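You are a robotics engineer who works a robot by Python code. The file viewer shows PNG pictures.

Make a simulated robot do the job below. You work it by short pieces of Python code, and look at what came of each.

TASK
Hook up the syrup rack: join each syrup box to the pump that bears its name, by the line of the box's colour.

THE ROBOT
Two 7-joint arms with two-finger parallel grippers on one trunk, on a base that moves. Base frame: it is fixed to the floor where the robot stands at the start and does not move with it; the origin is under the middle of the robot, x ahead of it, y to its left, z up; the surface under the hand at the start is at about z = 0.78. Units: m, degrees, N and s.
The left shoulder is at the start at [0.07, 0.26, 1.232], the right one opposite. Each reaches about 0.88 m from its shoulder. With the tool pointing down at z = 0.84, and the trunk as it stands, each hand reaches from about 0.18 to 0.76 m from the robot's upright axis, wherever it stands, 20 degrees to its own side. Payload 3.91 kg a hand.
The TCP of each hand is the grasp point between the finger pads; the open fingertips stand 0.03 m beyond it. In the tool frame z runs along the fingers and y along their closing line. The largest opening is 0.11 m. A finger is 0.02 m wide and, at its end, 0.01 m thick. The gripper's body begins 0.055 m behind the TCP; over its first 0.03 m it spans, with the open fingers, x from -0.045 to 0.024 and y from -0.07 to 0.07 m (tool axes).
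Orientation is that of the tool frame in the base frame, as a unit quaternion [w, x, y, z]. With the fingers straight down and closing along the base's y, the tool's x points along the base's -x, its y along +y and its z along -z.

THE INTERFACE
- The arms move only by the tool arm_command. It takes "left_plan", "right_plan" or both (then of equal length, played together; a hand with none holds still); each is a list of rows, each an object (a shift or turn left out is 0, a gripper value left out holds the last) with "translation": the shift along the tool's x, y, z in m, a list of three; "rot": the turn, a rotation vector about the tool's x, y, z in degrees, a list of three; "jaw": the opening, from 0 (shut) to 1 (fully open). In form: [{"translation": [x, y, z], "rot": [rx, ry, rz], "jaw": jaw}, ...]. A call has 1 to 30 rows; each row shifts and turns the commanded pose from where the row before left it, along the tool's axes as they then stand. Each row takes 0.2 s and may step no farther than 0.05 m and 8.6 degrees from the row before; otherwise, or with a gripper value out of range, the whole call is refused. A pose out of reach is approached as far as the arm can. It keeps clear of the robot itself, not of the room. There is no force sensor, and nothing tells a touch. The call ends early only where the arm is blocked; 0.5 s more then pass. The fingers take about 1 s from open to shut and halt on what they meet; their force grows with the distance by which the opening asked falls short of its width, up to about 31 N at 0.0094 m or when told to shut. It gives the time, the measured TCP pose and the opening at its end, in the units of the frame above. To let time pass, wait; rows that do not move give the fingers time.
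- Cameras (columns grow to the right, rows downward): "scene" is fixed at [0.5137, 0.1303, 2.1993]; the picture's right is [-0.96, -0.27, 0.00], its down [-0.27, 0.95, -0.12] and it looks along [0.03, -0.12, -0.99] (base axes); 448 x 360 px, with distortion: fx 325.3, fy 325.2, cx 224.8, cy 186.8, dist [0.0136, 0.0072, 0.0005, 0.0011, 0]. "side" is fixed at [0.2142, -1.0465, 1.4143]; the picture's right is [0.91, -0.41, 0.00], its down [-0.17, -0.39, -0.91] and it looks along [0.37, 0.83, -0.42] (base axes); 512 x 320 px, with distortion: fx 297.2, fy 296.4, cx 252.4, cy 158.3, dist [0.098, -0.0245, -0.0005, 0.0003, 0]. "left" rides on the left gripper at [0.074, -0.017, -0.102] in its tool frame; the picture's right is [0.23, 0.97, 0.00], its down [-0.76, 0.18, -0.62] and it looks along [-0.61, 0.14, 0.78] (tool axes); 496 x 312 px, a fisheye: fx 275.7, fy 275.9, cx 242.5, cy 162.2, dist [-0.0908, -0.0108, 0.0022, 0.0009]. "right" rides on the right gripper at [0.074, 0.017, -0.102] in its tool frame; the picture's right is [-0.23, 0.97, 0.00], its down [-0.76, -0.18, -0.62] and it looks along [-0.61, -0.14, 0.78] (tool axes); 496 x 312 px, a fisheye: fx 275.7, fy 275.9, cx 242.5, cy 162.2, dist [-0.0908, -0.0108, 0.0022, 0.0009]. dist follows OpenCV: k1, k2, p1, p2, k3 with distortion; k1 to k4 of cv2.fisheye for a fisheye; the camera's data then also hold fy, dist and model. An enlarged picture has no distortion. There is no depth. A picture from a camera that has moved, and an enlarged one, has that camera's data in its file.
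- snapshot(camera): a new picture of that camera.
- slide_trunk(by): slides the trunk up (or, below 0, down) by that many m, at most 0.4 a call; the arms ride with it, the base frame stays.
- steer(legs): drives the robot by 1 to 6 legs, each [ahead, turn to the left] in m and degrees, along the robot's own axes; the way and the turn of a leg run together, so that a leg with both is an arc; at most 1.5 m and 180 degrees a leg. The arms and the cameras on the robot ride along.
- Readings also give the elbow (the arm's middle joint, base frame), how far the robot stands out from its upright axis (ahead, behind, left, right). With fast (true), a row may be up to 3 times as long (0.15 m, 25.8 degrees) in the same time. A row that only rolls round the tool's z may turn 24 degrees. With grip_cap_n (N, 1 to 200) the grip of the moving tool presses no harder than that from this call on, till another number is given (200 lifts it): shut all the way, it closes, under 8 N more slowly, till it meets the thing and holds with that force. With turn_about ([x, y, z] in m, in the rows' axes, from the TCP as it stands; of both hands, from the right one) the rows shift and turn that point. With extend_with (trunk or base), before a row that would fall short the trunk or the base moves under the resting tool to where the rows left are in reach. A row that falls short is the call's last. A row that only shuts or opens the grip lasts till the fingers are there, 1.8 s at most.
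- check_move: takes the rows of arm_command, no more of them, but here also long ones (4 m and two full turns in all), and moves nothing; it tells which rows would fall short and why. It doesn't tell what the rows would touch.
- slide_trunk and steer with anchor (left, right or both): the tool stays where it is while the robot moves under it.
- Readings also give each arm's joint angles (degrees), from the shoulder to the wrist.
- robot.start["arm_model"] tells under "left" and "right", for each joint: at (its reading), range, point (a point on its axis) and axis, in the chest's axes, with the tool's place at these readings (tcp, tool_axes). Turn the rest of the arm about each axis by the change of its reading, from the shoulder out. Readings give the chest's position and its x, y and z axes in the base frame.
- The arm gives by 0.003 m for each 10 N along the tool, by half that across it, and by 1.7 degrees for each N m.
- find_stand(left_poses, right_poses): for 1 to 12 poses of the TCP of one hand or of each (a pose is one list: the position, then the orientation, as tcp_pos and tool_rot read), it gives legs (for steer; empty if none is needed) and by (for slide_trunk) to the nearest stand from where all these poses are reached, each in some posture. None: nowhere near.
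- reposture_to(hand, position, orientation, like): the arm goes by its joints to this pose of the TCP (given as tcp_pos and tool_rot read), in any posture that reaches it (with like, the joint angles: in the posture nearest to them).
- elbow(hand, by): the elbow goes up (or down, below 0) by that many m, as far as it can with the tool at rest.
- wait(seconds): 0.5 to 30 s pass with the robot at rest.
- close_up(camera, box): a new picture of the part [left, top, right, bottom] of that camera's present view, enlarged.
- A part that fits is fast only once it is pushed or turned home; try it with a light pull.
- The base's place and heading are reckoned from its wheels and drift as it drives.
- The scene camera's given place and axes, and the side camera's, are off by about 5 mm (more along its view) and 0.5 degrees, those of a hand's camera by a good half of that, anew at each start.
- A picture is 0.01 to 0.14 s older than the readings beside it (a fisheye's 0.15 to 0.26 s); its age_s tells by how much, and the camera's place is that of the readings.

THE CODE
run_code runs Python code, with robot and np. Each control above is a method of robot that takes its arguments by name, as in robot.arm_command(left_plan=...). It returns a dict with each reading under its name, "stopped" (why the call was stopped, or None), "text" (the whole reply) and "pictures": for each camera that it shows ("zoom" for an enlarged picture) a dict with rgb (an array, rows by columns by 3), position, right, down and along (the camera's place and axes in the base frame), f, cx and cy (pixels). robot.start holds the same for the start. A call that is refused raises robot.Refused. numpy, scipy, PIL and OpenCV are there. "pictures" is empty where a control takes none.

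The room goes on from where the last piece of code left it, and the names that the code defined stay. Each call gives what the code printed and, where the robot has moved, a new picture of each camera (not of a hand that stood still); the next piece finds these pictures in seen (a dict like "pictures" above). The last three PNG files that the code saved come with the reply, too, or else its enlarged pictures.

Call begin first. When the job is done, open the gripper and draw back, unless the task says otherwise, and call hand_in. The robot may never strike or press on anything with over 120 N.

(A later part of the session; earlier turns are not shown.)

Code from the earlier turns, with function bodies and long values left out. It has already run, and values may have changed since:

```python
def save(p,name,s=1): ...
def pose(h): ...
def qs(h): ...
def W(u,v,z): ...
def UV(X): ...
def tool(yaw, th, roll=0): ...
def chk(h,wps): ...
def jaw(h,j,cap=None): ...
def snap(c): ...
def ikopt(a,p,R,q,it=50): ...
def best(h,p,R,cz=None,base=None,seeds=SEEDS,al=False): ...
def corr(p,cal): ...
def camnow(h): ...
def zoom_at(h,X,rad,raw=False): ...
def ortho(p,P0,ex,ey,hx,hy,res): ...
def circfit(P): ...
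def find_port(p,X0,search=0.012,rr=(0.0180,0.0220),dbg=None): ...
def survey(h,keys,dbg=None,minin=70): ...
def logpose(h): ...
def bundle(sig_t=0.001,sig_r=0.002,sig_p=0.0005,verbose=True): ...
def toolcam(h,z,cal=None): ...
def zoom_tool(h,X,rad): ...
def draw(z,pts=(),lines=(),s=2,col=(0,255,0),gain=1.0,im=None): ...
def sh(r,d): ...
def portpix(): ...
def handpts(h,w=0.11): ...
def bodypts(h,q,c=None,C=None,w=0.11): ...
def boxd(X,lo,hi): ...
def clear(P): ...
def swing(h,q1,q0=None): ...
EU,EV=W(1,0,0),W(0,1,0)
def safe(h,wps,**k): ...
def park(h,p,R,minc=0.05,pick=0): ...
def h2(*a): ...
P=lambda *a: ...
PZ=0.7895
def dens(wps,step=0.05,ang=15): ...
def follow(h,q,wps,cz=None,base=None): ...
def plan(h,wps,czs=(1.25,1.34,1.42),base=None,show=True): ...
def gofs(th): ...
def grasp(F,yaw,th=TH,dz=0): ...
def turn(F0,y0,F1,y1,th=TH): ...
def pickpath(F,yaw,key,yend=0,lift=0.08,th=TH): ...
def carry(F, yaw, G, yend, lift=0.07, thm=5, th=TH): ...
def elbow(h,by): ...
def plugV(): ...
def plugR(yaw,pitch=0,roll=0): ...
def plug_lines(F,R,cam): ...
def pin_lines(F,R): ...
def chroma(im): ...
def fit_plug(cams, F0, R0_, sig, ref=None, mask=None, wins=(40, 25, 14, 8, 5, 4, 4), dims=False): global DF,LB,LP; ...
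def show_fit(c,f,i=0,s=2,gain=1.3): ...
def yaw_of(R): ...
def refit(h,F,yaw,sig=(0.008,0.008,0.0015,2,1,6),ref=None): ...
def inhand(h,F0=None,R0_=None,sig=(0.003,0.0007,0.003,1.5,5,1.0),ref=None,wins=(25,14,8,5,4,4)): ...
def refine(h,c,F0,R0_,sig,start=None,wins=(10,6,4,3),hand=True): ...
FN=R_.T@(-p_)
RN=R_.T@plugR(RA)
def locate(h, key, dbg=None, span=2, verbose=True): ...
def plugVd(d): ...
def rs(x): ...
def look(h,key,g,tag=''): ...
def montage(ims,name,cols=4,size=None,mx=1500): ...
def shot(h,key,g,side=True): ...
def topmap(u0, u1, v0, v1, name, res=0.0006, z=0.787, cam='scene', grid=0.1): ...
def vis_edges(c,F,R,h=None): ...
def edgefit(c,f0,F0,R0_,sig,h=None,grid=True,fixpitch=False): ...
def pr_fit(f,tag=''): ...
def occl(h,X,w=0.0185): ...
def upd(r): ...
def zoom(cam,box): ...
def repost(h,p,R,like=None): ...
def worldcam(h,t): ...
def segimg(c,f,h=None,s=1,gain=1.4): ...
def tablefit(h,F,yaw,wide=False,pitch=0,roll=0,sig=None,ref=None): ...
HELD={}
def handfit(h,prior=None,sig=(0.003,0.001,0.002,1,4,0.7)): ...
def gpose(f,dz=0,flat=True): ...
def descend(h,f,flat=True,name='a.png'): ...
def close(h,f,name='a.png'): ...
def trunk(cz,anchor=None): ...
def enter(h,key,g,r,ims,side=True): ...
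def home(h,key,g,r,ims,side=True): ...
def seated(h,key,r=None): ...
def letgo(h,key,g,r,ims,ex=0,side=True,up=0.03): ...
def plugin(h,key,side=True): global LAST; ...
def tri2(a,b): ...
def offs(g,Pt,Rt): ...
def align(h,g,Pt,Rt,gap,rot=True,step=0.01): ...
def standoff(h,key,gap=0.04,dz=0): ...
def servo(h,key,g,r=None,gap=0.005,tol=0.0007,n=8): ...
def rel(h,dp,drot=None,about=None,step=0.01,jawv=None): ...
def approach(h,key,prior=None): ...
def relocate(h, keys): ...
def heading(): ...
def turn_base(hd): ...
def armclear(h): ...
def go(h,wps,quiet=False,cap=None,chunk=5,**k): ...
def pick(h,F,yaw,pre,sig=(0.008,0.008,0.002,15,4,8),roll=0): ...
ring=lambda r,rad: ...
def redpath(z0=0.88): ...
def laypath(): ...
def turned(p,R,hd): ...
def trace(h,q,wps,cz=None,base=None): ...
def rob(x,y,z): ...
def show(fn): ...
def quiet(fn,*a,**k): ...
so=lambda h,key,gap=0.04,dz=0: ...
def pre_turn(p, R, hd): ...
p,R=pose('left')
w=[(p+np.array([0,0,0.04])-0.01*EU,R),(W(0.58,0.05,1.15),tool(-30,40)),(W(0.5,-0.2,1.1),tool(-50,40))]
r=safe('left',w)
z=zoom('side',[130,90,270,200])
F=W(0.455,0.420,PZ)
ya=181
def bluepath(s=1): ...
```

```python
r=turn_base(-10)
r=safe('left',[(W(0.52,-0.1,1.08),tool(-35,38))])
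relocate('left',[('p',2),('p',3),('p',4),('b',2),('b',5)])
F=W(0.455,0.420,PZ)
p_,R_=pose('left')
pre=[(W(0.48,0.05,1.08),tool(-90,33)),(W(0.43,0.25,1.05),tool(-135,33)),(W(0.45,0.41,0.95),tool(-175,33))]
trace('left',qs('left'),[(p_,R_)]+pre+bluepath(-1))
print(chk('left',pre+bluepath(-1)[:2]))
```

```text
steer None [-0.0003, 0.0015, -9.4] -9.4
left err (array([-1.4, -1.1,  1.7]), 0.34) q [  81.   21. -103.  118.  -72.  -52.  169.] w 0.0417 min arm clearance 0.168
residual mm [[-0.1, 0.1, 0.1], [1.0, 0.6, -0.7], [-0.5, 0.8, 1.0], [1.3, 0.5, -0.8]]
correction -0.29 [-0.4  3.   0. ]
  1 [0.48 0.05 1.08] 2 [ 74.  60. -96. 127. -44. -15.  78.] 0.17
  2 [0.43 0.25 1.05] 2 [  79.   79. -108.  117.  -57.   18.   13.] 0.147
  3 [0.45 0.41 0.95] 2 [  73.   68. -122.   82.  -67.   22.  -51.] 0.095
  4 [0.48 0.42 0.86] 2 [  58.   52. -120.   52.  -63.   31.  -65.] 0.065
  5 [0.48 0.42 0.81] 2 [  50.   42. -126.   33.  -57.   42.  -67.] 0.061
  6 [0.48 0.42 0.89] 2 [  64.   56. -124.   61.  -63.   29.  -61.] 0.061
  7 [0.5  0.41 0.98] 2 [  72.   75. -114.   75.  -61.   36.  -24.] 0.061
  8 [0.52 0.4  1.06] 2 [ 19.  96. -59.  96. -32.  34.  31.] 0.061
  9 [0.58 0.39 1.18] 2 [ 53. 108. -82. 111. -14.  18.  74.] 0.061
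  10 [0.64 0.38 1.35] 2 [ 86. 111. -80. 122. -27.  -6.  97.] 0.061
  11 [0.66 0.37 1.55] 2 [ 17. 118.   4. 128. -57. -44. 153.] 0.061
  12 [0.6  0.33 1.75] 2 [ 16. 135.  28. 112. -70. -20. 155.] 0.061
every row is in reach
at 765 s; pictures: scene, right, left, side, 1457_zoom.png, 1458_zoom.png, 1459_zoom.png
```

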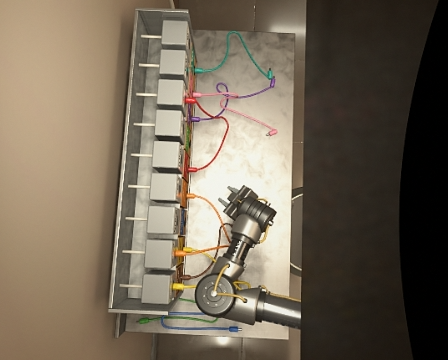

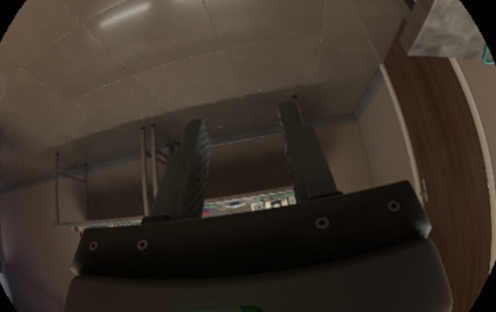

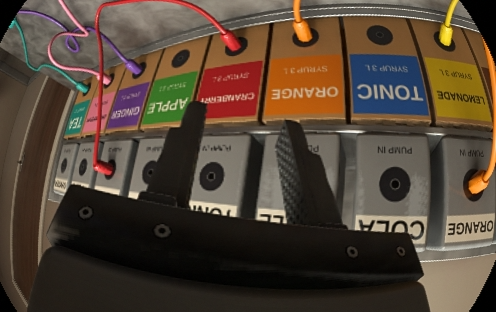

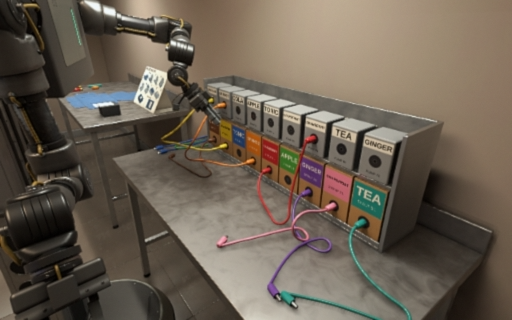

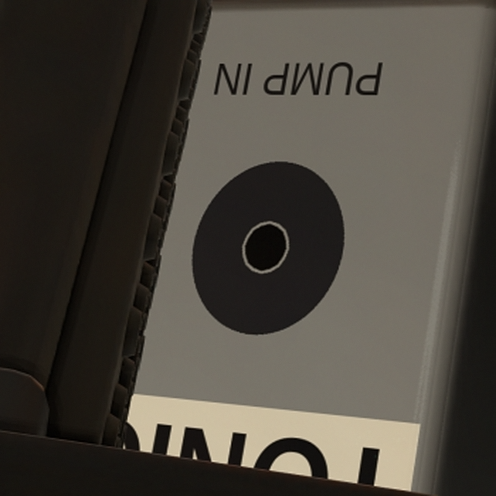

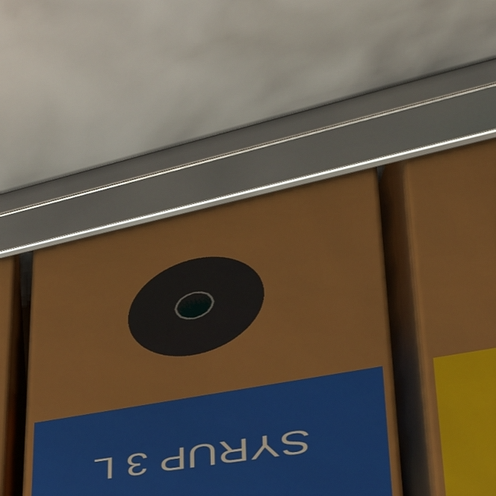

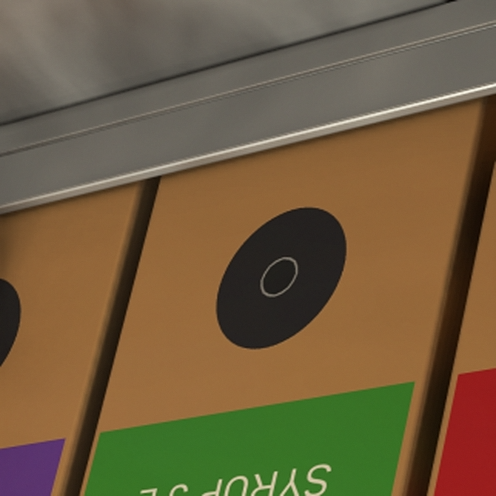

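```python
r=safe('left',pre[:2])
trunk(1.36,anchor='left')
r=pick('left',F,ya,pre[2:])
print(r is not None, qs('left'))
```

```text
left err (array([0.3, 0.3, 0. ]), 0.18) q [  74.   79. -102.  117.  -59.   17.   13.] w 0.0417 min arm clearance 0.146
trunk None [0.001 0.005 1.36 ]
left err (array([-1.7, -0.2, -1.6]), 0.42) q [  68.   60. -123.   67.  -66.   26.  -61.] w 0.0417 min arm clearance 0.070
  table 120 125 1.04 [0.4576 0.4168 0.7882] yaw 181.0 pitch 0.2 roll -0.0
  table 102 152 1.03 [0.4583 0.4156 0.7908] yaw 181.2 pitch 0.1 roll 0.0
  table 105 134 1.03 [0.4567 0.414  0.7874] yaw 181.1 pitch 0.1 roll -0.5
  plug off nominal mm [ 1.5  0.9 -3. ]
  hand 0.94 tip [ 44.7   0.2 -22. ] mid [ 15.4   0.2 -22.1] yaw,pitch [-0.1  0.3] w 0.0182
True [  60.9   53.1 -123.3   55.6  -61.4   30.9  -62. ]
at 777 s; pictures: scene, right, left, side, a.png
```

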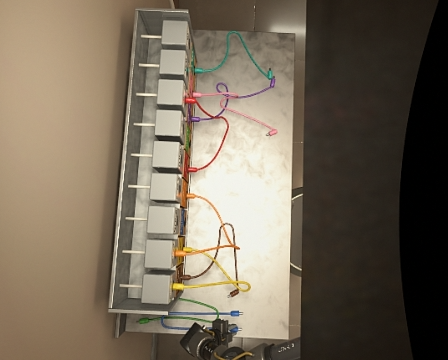

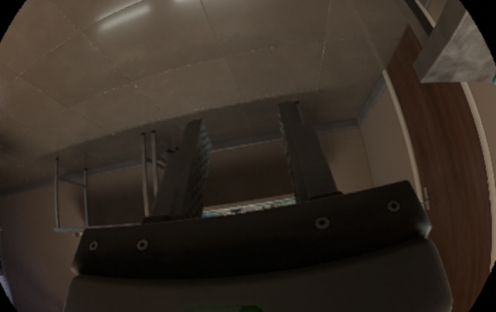

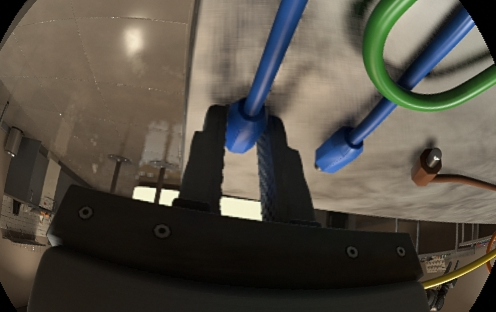

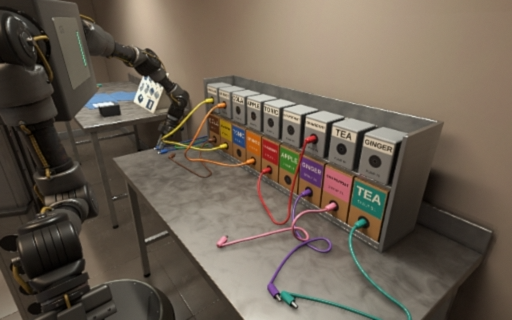

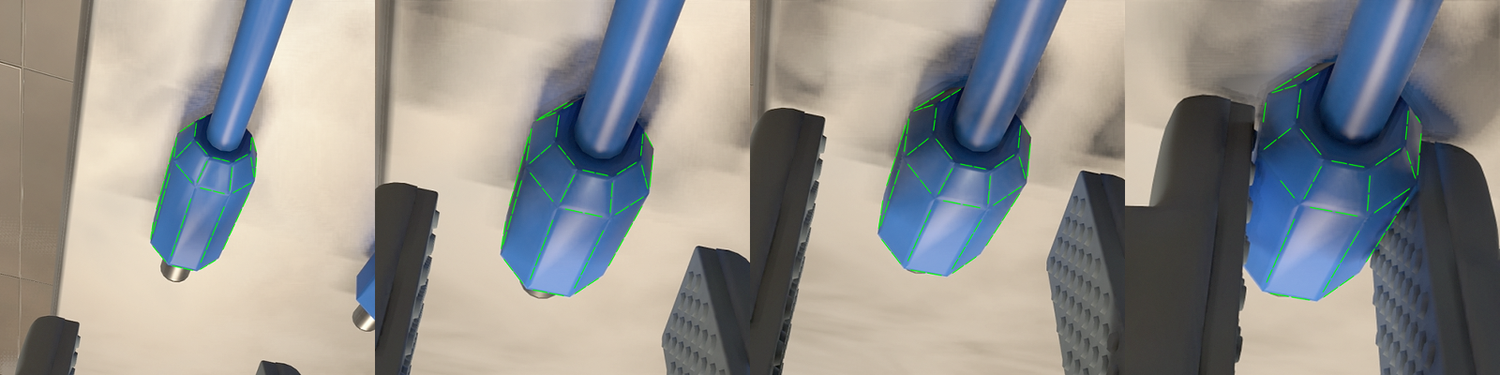

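```python
p,R=pose('left')
w=[(p+np.array([0,0,0.09]),R),(W(0.51,0.39,1.0),tool(-135,35)),(W(0.55,0.37,1.1),tool(-90,42))]
w2=[(W(0.60,0.37,1.2),tool(-55,52)),(W(0.65,0.37,1.35),tool(-30,68)),(W(0.67,0.37,1.55),tool(0,85))]
trace('left',qs('left'),[(p,R)]+w+w2)
r=safe('left',w,step=0.025,ang=6)
z=zoom('side',[130,70,270,190]); save(z,'b.png',2)
topmap(0.25,0.95,0.1,0.55,'a.png')
```

```text
1 [0.49 0.42 0.9 ] 15 [  77.   63. -127.   74.  -69.   26.  -58.] 0.06
  2 [0.51 0.39 1.  ] 13 [  94.   78. -126.   83.  -71.   38.  -21.] 0.06
  3 [0.55 0.37 1.1 ] 13 [ 50.  97. -67.  98. -51.  40.  33.] 0.06
  4 [0.6  0.37 1.2 ] 13 [ 63. 108. -73. 110. -29.  25.  75.] 0.06
  5 [0.65 0.37 1.35] 13 [ 79. 108. -63. 117. -35.   3. 100.] 0.06
  6 [0.67 0.37 1.55] 13 [ 27. 113.   6. 118. -51. -29. 134.] 0.06
left err (array([ 0.6,  0.1, -1.3]), 0.27) q [ 87.  96. -98.  96. -60.  38.  29.] w 0.0184 min arm clearance 0.068
at 783 s; pictures: scene, left, side, b.png, a.png
```

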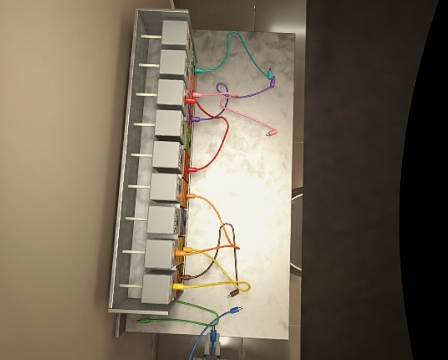

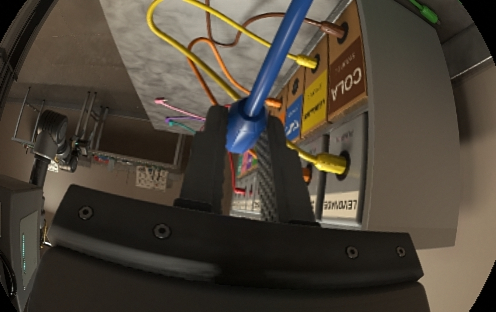

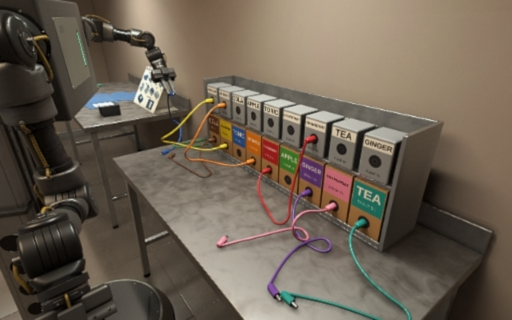

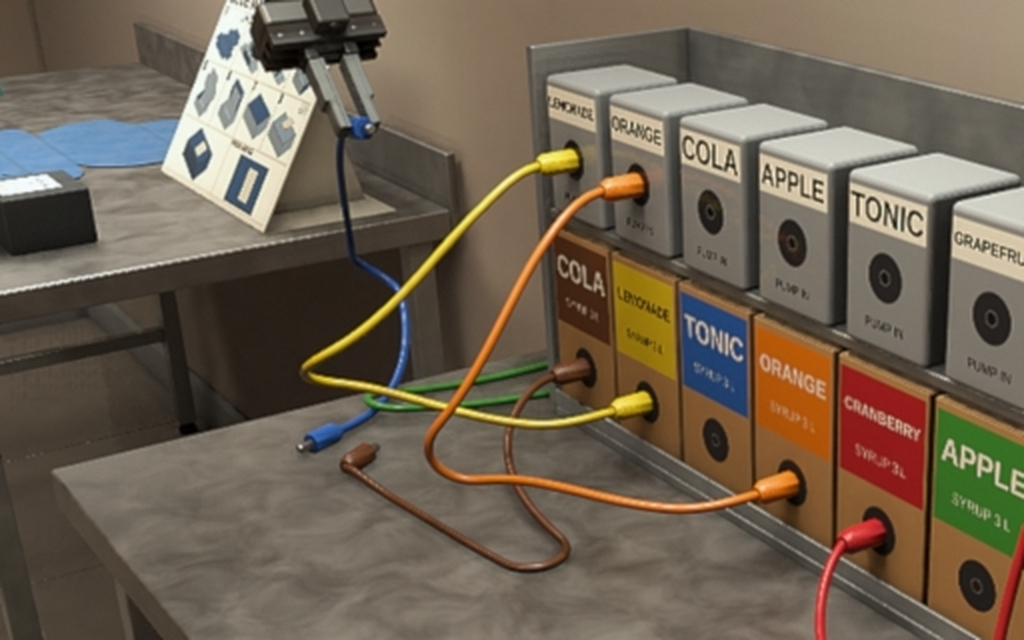

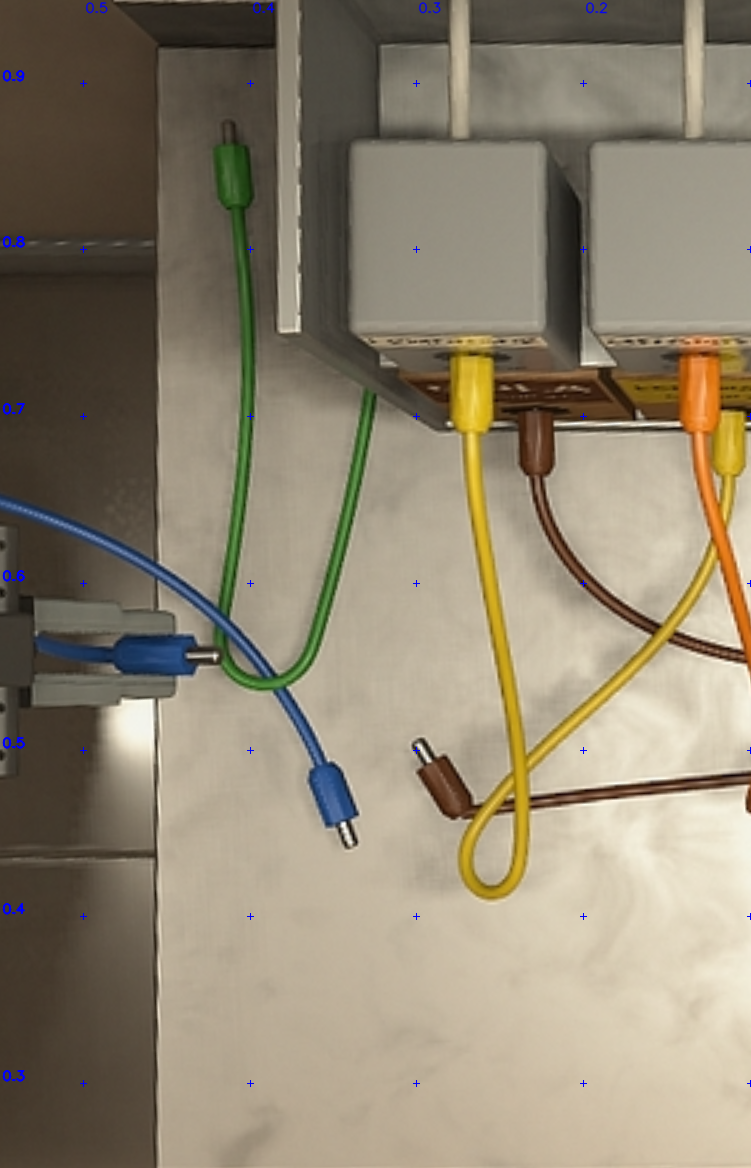

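```python
p,R=pose('left')
w2=[(W(0.62,0.355,1.2),tool(-55,52)),(W(0.68,0.35,1.32),tool(-30,68))]
trace('left',qs('left'),[(p,R)]+w2+[(W(0.69,0.35,1.55),tool(0,85))])
r=safe('left',w2,step=0.02,ang=5)
z=zoom('side',[130,70,270,190]); save(z,'b.png',2)
topmap(0.25,0.95,0.1,0.55,'a.png')
```

```text
1 [0.62 0.35 1.2 ] 29 [ 57. 105. -67. 109. -28.  24.  77.] 0.185
  2 [0.68 0.35 1.32] 29 [ 77. 103. -67. 115. -30.  -2.  98.] 0.185
  3 [0.69 0.35 1.55] 25 [ 16. 114.  14. 116. -50. -31. 135.] 0.185
left err (array([-1.1,  1.2,  2.9]), 0.39) q [110. 102. -90. 115. -42.  -3.  96.] w 0.0184 min arm clearance 0.193
at 789 s; pictures: scene, left, side, b.png, a.png
```

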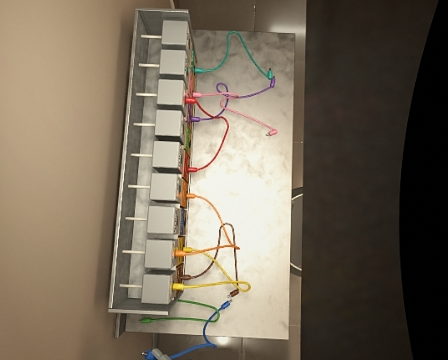

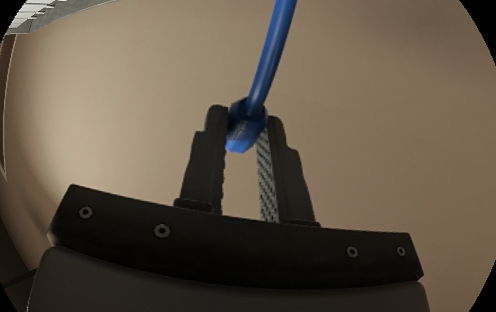

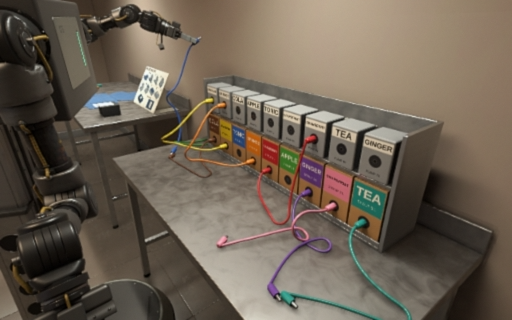

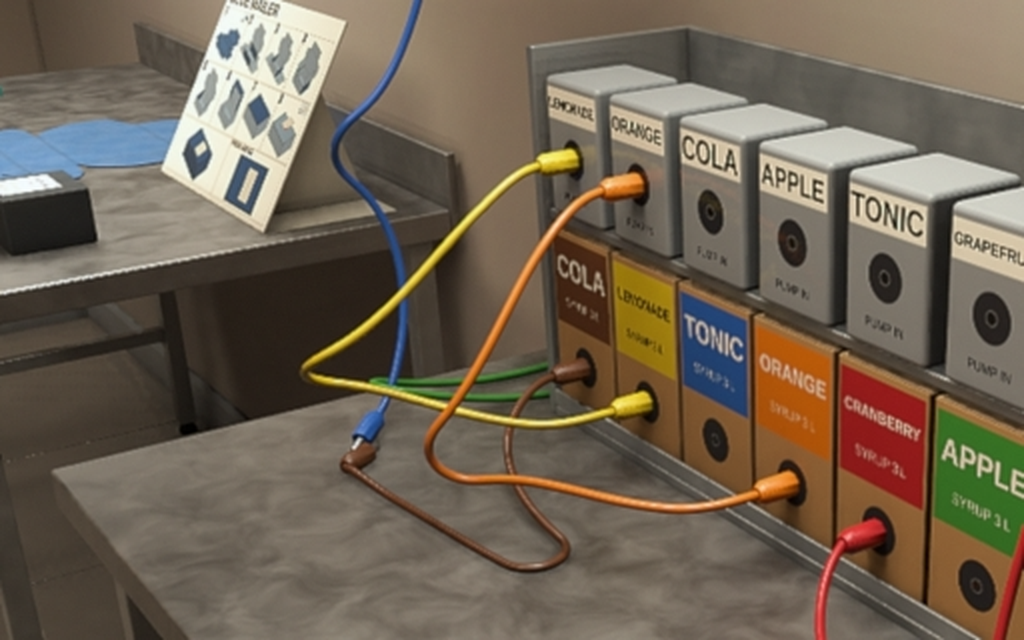

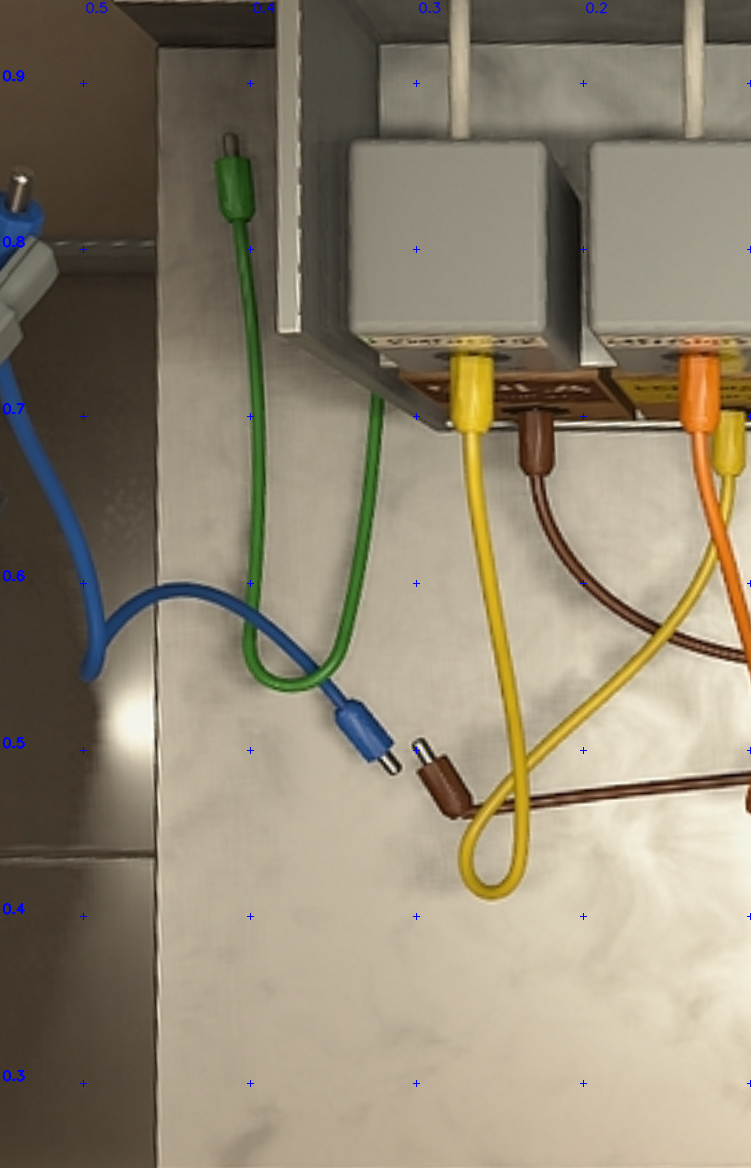

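```python
ims=[]
for P_,yw,th in [((0.70,0.35,1.39),-22,76),((0.71,0.35,1.45),-15,82),((0.72,0.35,1.51),-10,86)]:
    r=safe('left',[(W(*P_),tool(yw,th))],step=0.012,ang=4)
    ims.append(zoom('side',[140,110,230,180])['rgb']); ims.append(zoom('scene',[130,280,260,360])['rgb'])
montage(ims,'b.png',cols=2)
```

```text
left err (array([ 1.7,  1.2, -0.2]), 0.54) q [112.  98. -85. 114. -42. -12. 102.] w 0.0184 min arm clearance 0.255
left err (array([-0.8, -0.2, -1.8]), 0.4) q [113.  94. -79. 115. -46. -22. 106.] w 0.0184 min arm clearance 0.288
left err (array([-0. , -0.4,  1. ]), 0.28) q [116.  88. -73. 111. -54. -28. 110.] w 0.0184 min arm clearance 0.330
at 800 s; pictures: scene, left, side, b.png
```

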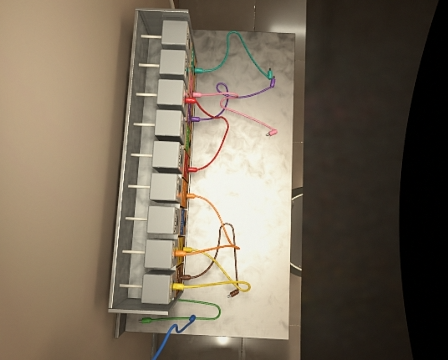

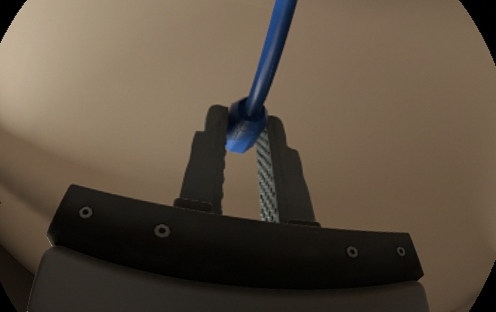

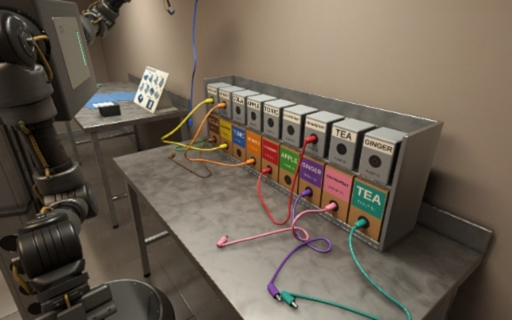

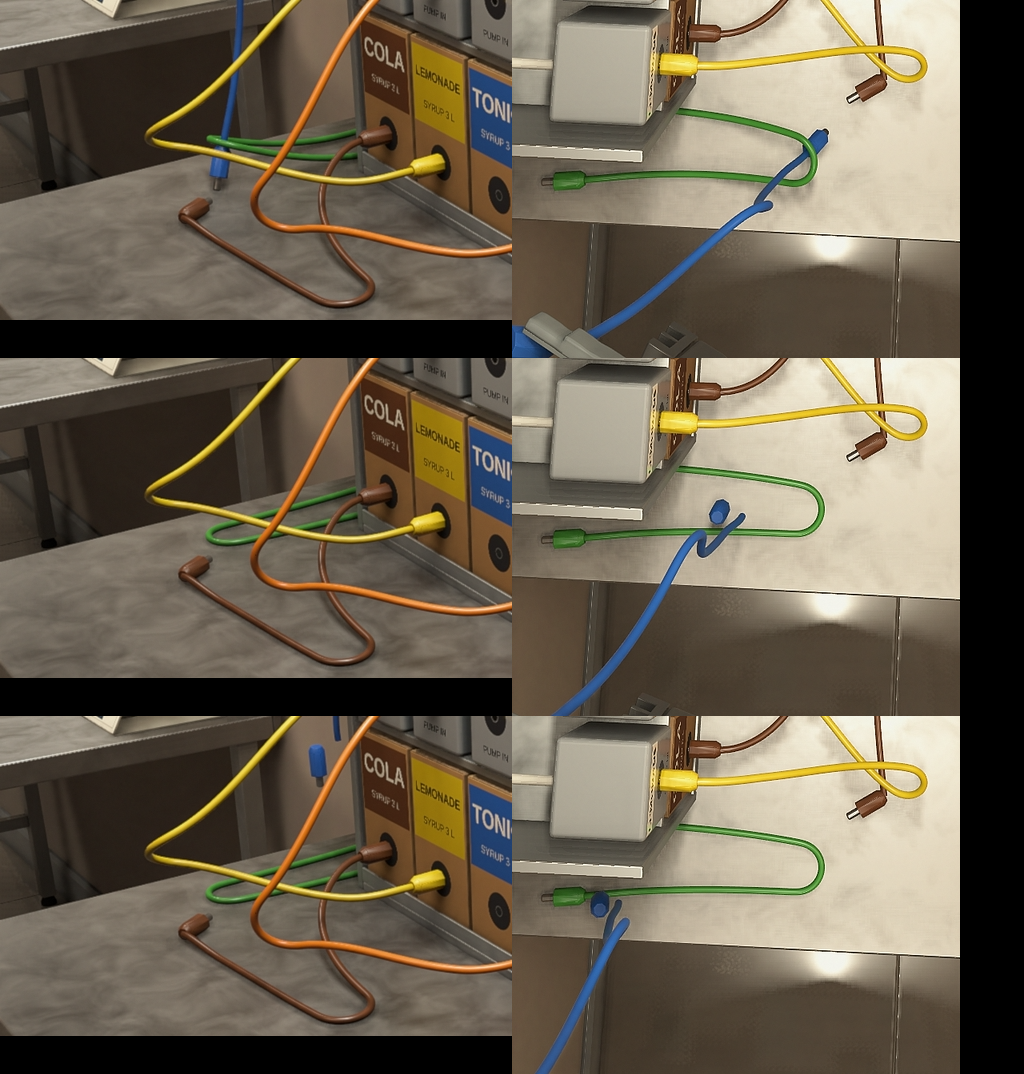

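```python
trunk(1.415)
p,R=pose('left')
w=[(W(0.66,0.35,1.7),tool(-15,88)),(W(0.58,0.25,1.79),tool(-30,88)),(W(0.55,-0.02,1.79),tool(-55,88))]
trace('left',qs('left'),[(p,R)]+w)
print(chk('left',w))
```

```text
trunk None [0.001 0.005 1.412]
  1 [0.66 0.35 1.7 ] 9 [149.  78. -82. 101. -75. -17. 113.] 0.389
  2 [0.58 0.25 1.79] 5 [160.  64. -82.  98. -79.  -3. 122.] 0.389
  3 [ 0.55 -0.02  1.79] 5 [142.  44. -76. 100. -58.  -4. 133.] 0.389
every row is in reach
at 805 s; pictures: scene, right, left, side
```

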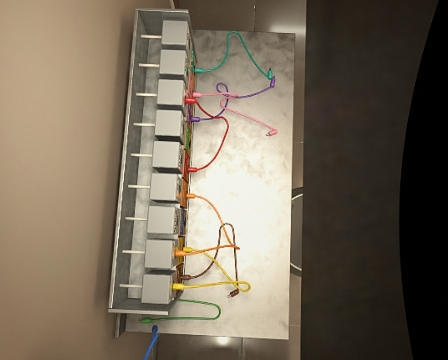

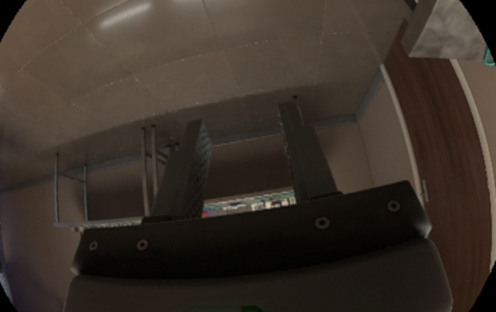

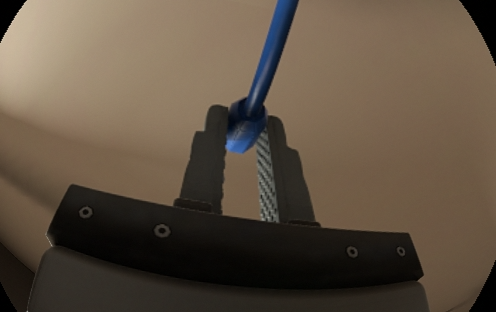

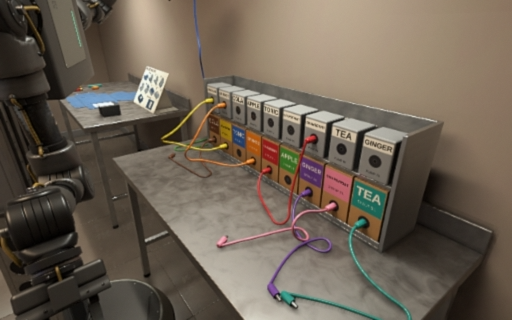

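```python
r=safe('left',w,step=0.02,ang=4)
r=turn_base(5)
r=safe('left',[(W(0.52,-0.1,1.78),tool(-55,88)),(W(0.51,-0.27,1.70),tool(-66,88)),(W(0.50,-0.30,1.53),tool(-66,84))],step=0.02,ang=4)
robot.wait(seconds=3)
z=zoom('side',[120,60,360,260]); save(z,'b.png',2)
```

```text
left err (array([ 1. , -2.4,  0.4]), 0.28) q [139.  44. -71. 100. -61.  -6. 132.] w 0.0182 min arm clearance 0.448
steer None [-0.0014, 0.0002, 5.4] 4.9
left err (array([-1.6,  2.6, -0.8]), 0.3) q [111.   1. -85.  95. -25. -31. 119.] w 0.0182 min arm clearance 0.388
at 842 s; pictures: scene, right, left, side, b.png
```

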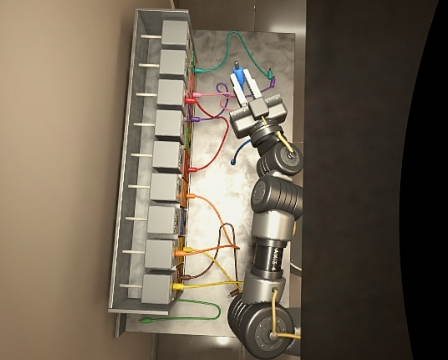

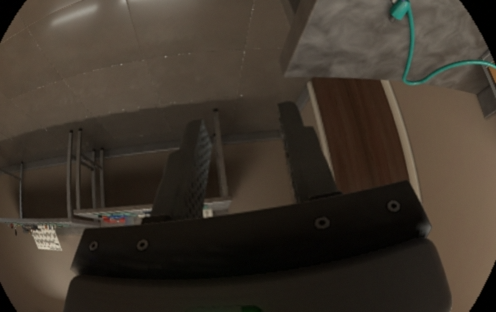

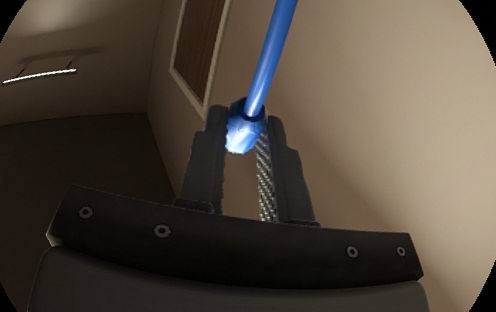

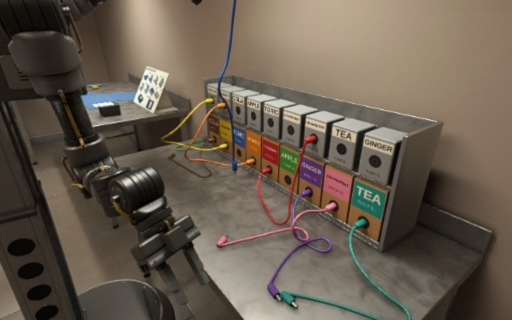

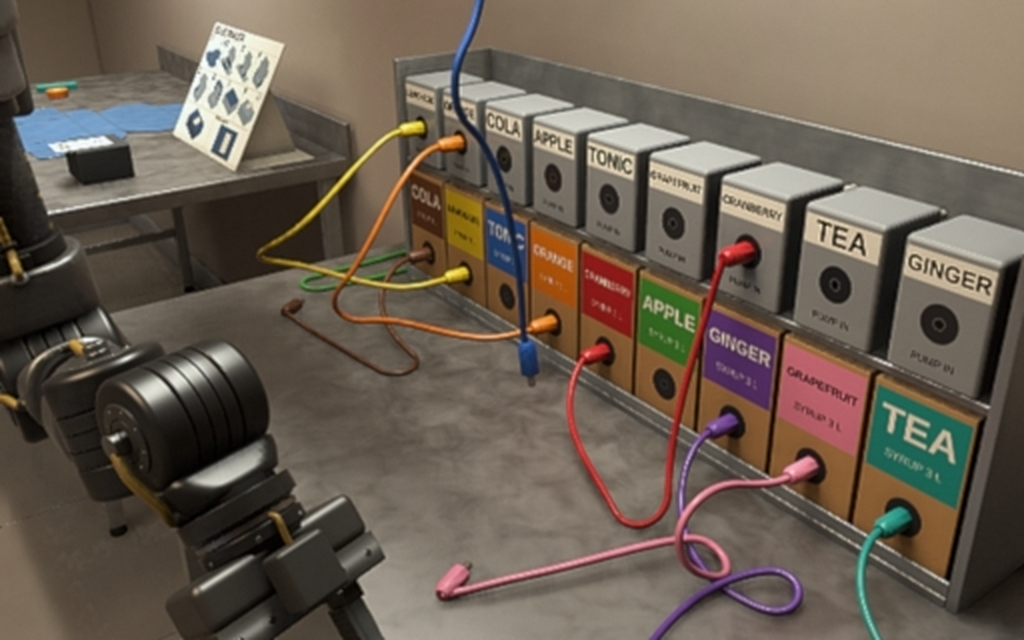

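```python
ya=-66
r=safe('left',[(W(0.50,-0.32,1.46),tool(ya,80)),(W(0.47,-0.29,1.425),tool(ya,76)),(W(0.43,-0.23,1.38),tool(ya,68))],step=0.02)
z=zoom('side',[160,120,320,260]); save(z,'b.png',2)
```

```text
left err (array([-0.1, -1.2, -1.1]), 0.2) q [107.   4. -90. 118. -41. -40. 137.] w 0.0182 min arm clearance 0.351
at 851 s; pictures: scene, left, side, b.png
```

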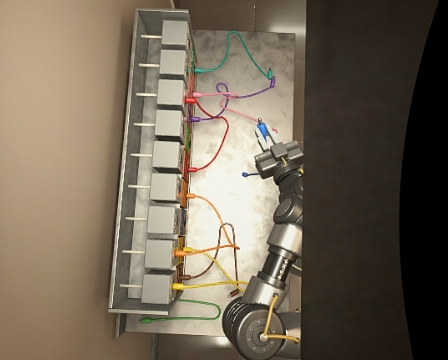

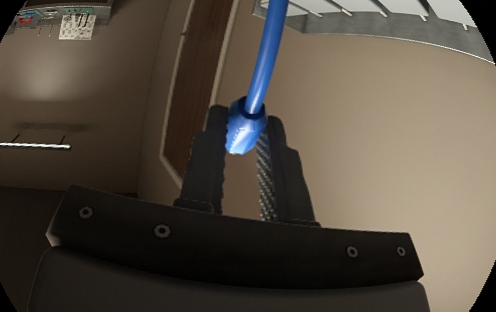

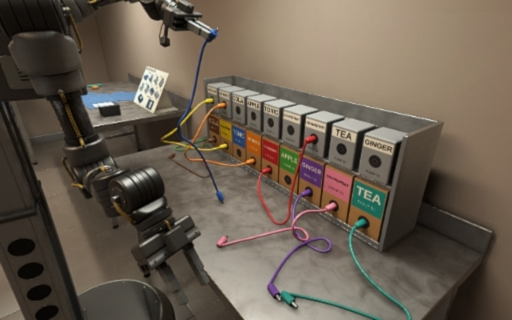

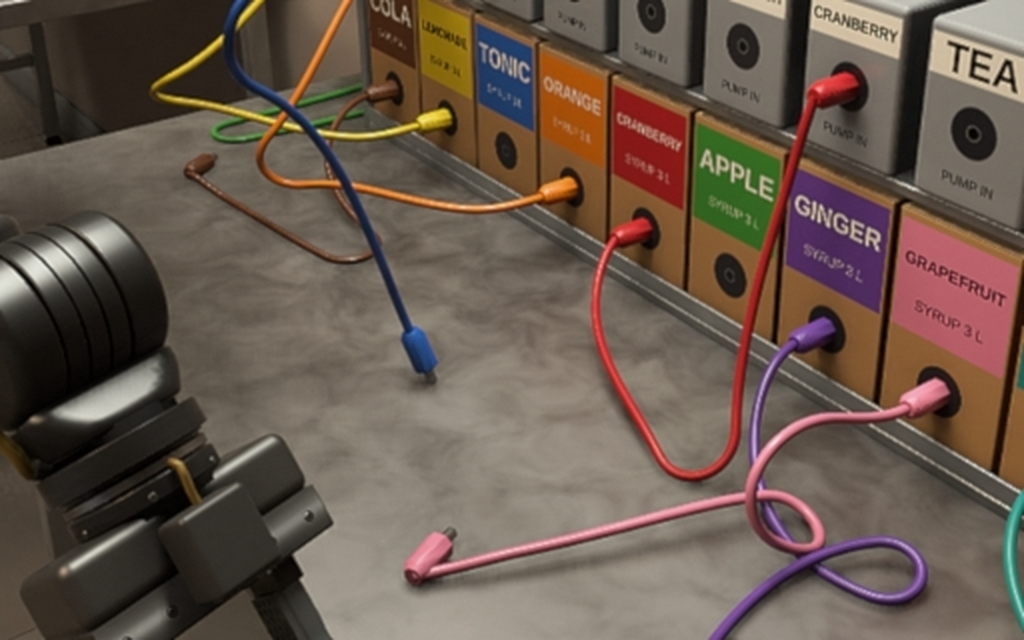

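```python
p,R=pose('left')
w=[(W(0.41,-0.16,1.31),tool(-70,60)),(W(0.41,-0.09,1.17),tool(-70,48))]
r=safe('left',w,step=0.025)
z=zoom('side',[150,100,330,260]); save(z,'b.png',2)
```

```text
left err (array([-1.5,  0.8,  4.3]), 0.18) q [  89.   19. -104.  131.  -39.  -42.  120.] w 0.0182 min arm clearance 0.249
at 856 s; pictures: scene, left, side, b.png
```

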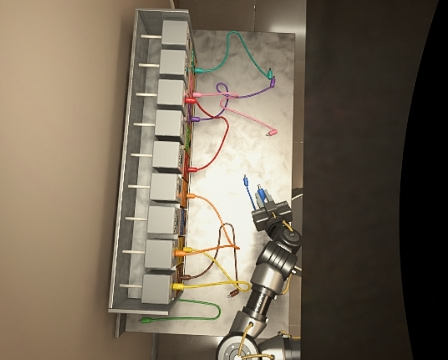

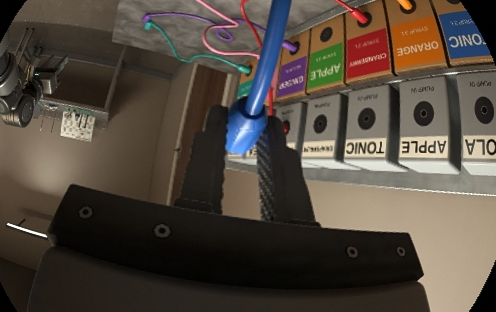

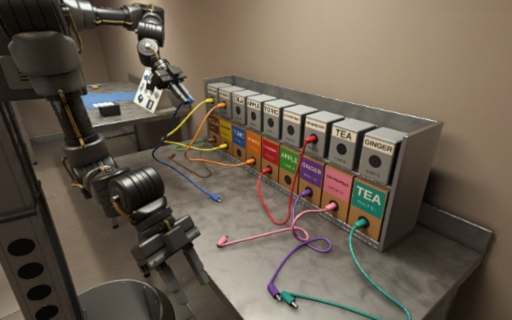

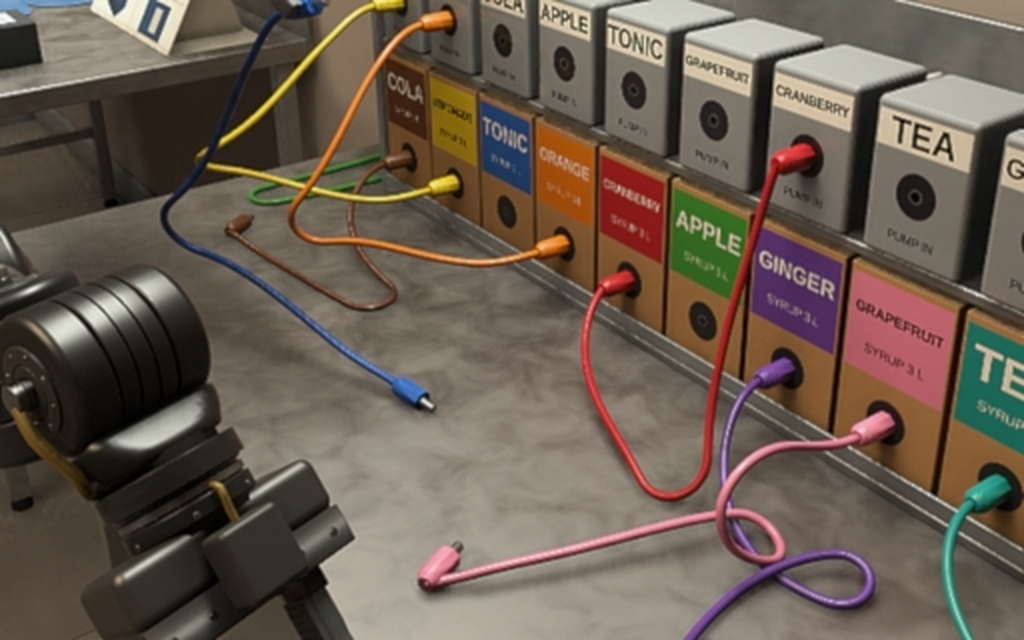

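```python
HELD['left']=handfit('left',HELD['left'],sig=(0.003,0.001,0.003,1,8,0.7))
p,R=pose('left')
w=[(W(0.47,-0.06,1.08),tool(-45,40)),(W(0.55,-0.03,0.99),tool(-15,35)),so('left',('b',2),0.05,0.05)]
trace('left',qs('left'),[(p,R)]+w+[so('left',('b',2)),so('left',('b',2),-0.016)])
r=safe('left',w,step=0.025)
relocate('left',[('b',2),('b',5),('p',2),('p',3)])
z=zoom('side',[150,100,330,260]); save(z,'b.png',2)
```

```text
hand 0.9 tip [ 47.4   0.6 -22. ] mid [ 18.1   0.8 -23.3] yaw,pitch [-0.4  2.6] w 0.0182
  1 [ 0.47 -0.06  1.08] 13 [  81.   15. -105.  119.  -54.  -51.  142.] 0.212
  2 [ 0.55 -0.03  0.99] 13 [ 54.  13. -77.  93. -68. -65. 138.] 0.149
  3 [ 0.6  -0.01  0.92] 13 [ 37.   9. -55.  76. -32. -74.  93.] 0.121
  4 [ 0.61 -0.01  0.87] 13 [ 42.   8. -68.  65. -28. -62.  99.] 0.111
  5 [ 0.66 -0.01  0.87] 13 [ 46.   3. -66.  49. -25. -54.  91.] 0.055
left err (array([-1.2,  0.2, -3. ]), 0.2) q [ 62.   8. -97.  72. -55. -50. 150.] w 0.0185 min arm clearance 0.108
too few ports 0
at 861 s; pictures: scene, left, side, b.png
```

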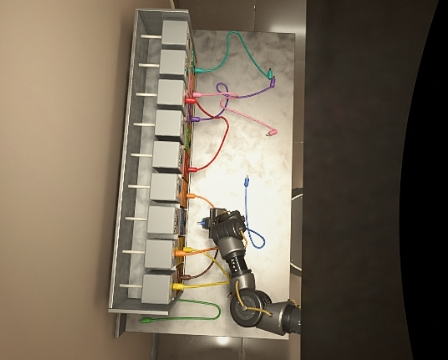

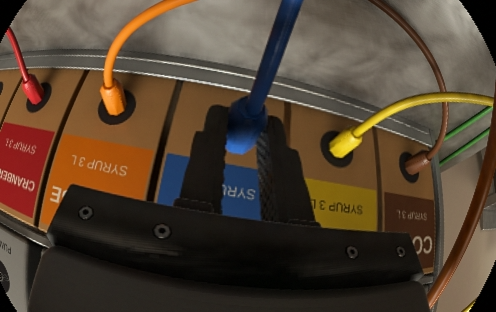

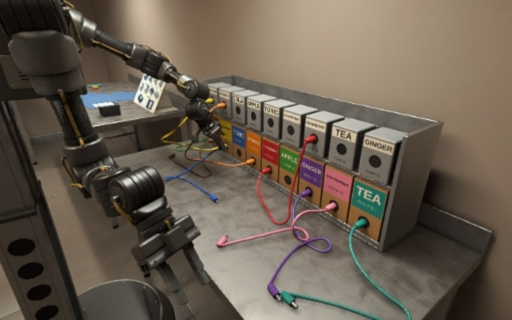

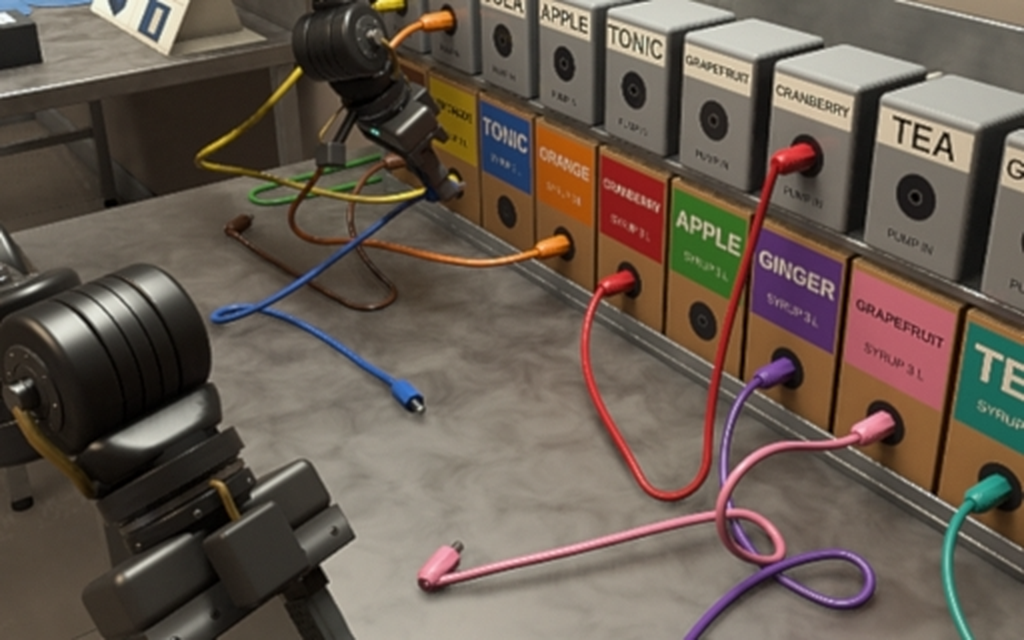

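```python
r=safe('left',[standoff('left',('b',2),0.045)],step=0.02)
dbg=[]
r=locate('left',('b',2),dbg=dbg)
montage(dbg,'a.png',size=400)
```

```text
tool tilt 30.4, clearance at home: fingers 7.2 body 20.0 mm
left err (array([-0.1, -1. ,  2.4]), 0.19) q [  60.    5. -102.   62.  -44.  -46.  143.] w 0.0185 min arm clearance 0.111
  locate [(0, 97, [2.1, -2.4, 2.8]), (1, 95, [1.3, -2.2, 2.9]), (2, 48, [-0.7, -2.3, 3.5]), (3, 98, [0.1, -1.5, 3.0])] -> [ 1.5 -1.9  2.7] [ 0.01  0.   -0.25]
at 863 s; pictures: scene, left, side, a.png
```

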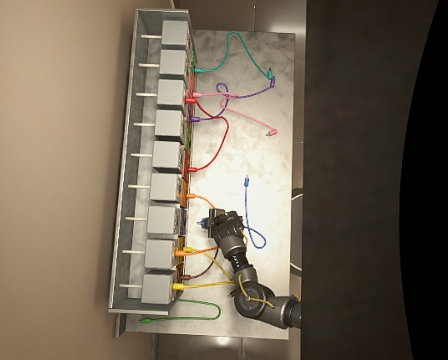

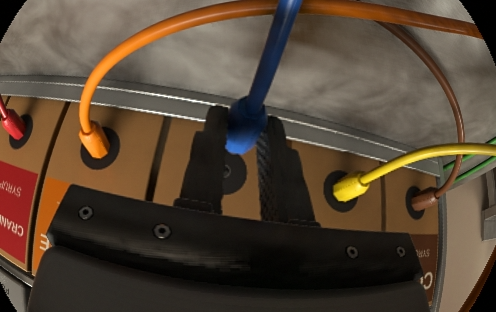

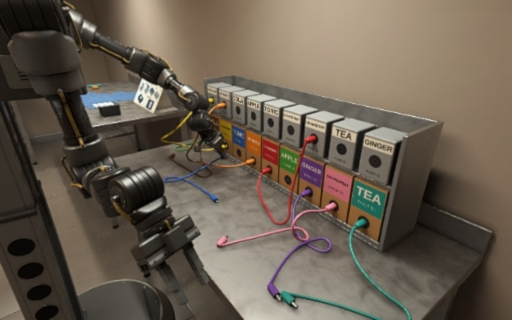

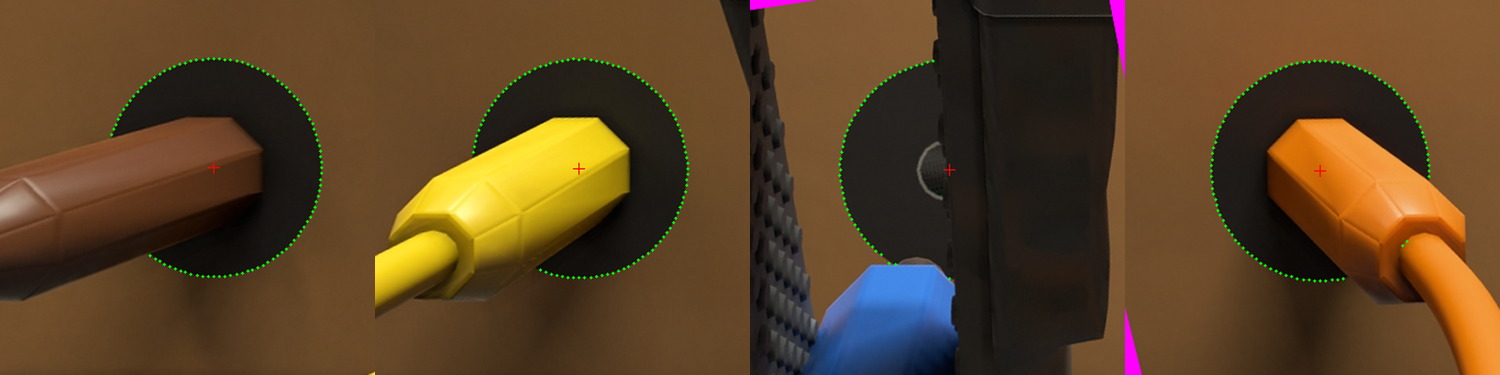

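```python
r=plugin('left',('b',2))
print(UV(pose('left')[0]),qs('left'))
```

```text
hand 0.9 tip [ 48.1   0.3 -21.9] mid [ 18.9   0.9 -23.7] yaw,pitch [-1.   3.4] w 0.0185
  locate [(0, 97, [2.2, -2.4, 2.8]), (1, 95, [1.4, -2.2, 2.9]), (2, 48, [-0.8, -2.3, 3.5]), (3, 98, [0.1, -1.5, 3.0])] -> [ 1.5 -1.9  2.7] [ 0.01  0.   -0.25]
start [-45.9   0.4  -0.3] [-0.8  0.7] [  60.    5. -102.   62.  -44.  -46.  143.]
  hand 0.89 tip [ 48.1   0.3 -22. ] mid [ 18.9   0.9 -23.7] yaw,pitch [-1.   3.3] w 0.0185
  at tip offset mm [-14.9  -0.8  -1.4] ang [-0.3  0.2]
  at tip offset mm [-7.7  0.6 -0.3] ang [0.2 0.1]
  entered tip offset mm [3.8 0.1 0.2] ang [ 0.1 -0.3]
  hand 0.91 tip [ 47.9   0.3 -21.9] mid [ 18.7   0.8 -23.6] yaw,pitch [-1.   3.4] w 0.0185
  by new fit [3.7 0.  0.3] [ 0.1 -0.2]
  pushed tip offset mm [15.6  0.5 -1.5] ang [-0.2 -1. ]
  hand 0.91 tip [ 47.3   0.2 -21.7] mid [ 18.1   0.7 -23.4] yaw,pitch [-1.   3.2] w 0.0185
  by new fit [14.8  0.4 -1.1]
  after light pull tip offset mm [10.8  0.4  0.3] ang [0.  0.2]
  seated ('b', 2) face offset mm [-1.89 -0.09  0.14] ang [-0.24  0.61  0.89] 1.07
ok True
[ 0.6406 -0.0123  0.9063] [ 63.1   4.1 -98.1  56.7 -47.5 -41.5 140.4]
at 872 s; pictures: scene, left, side, a.png
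```

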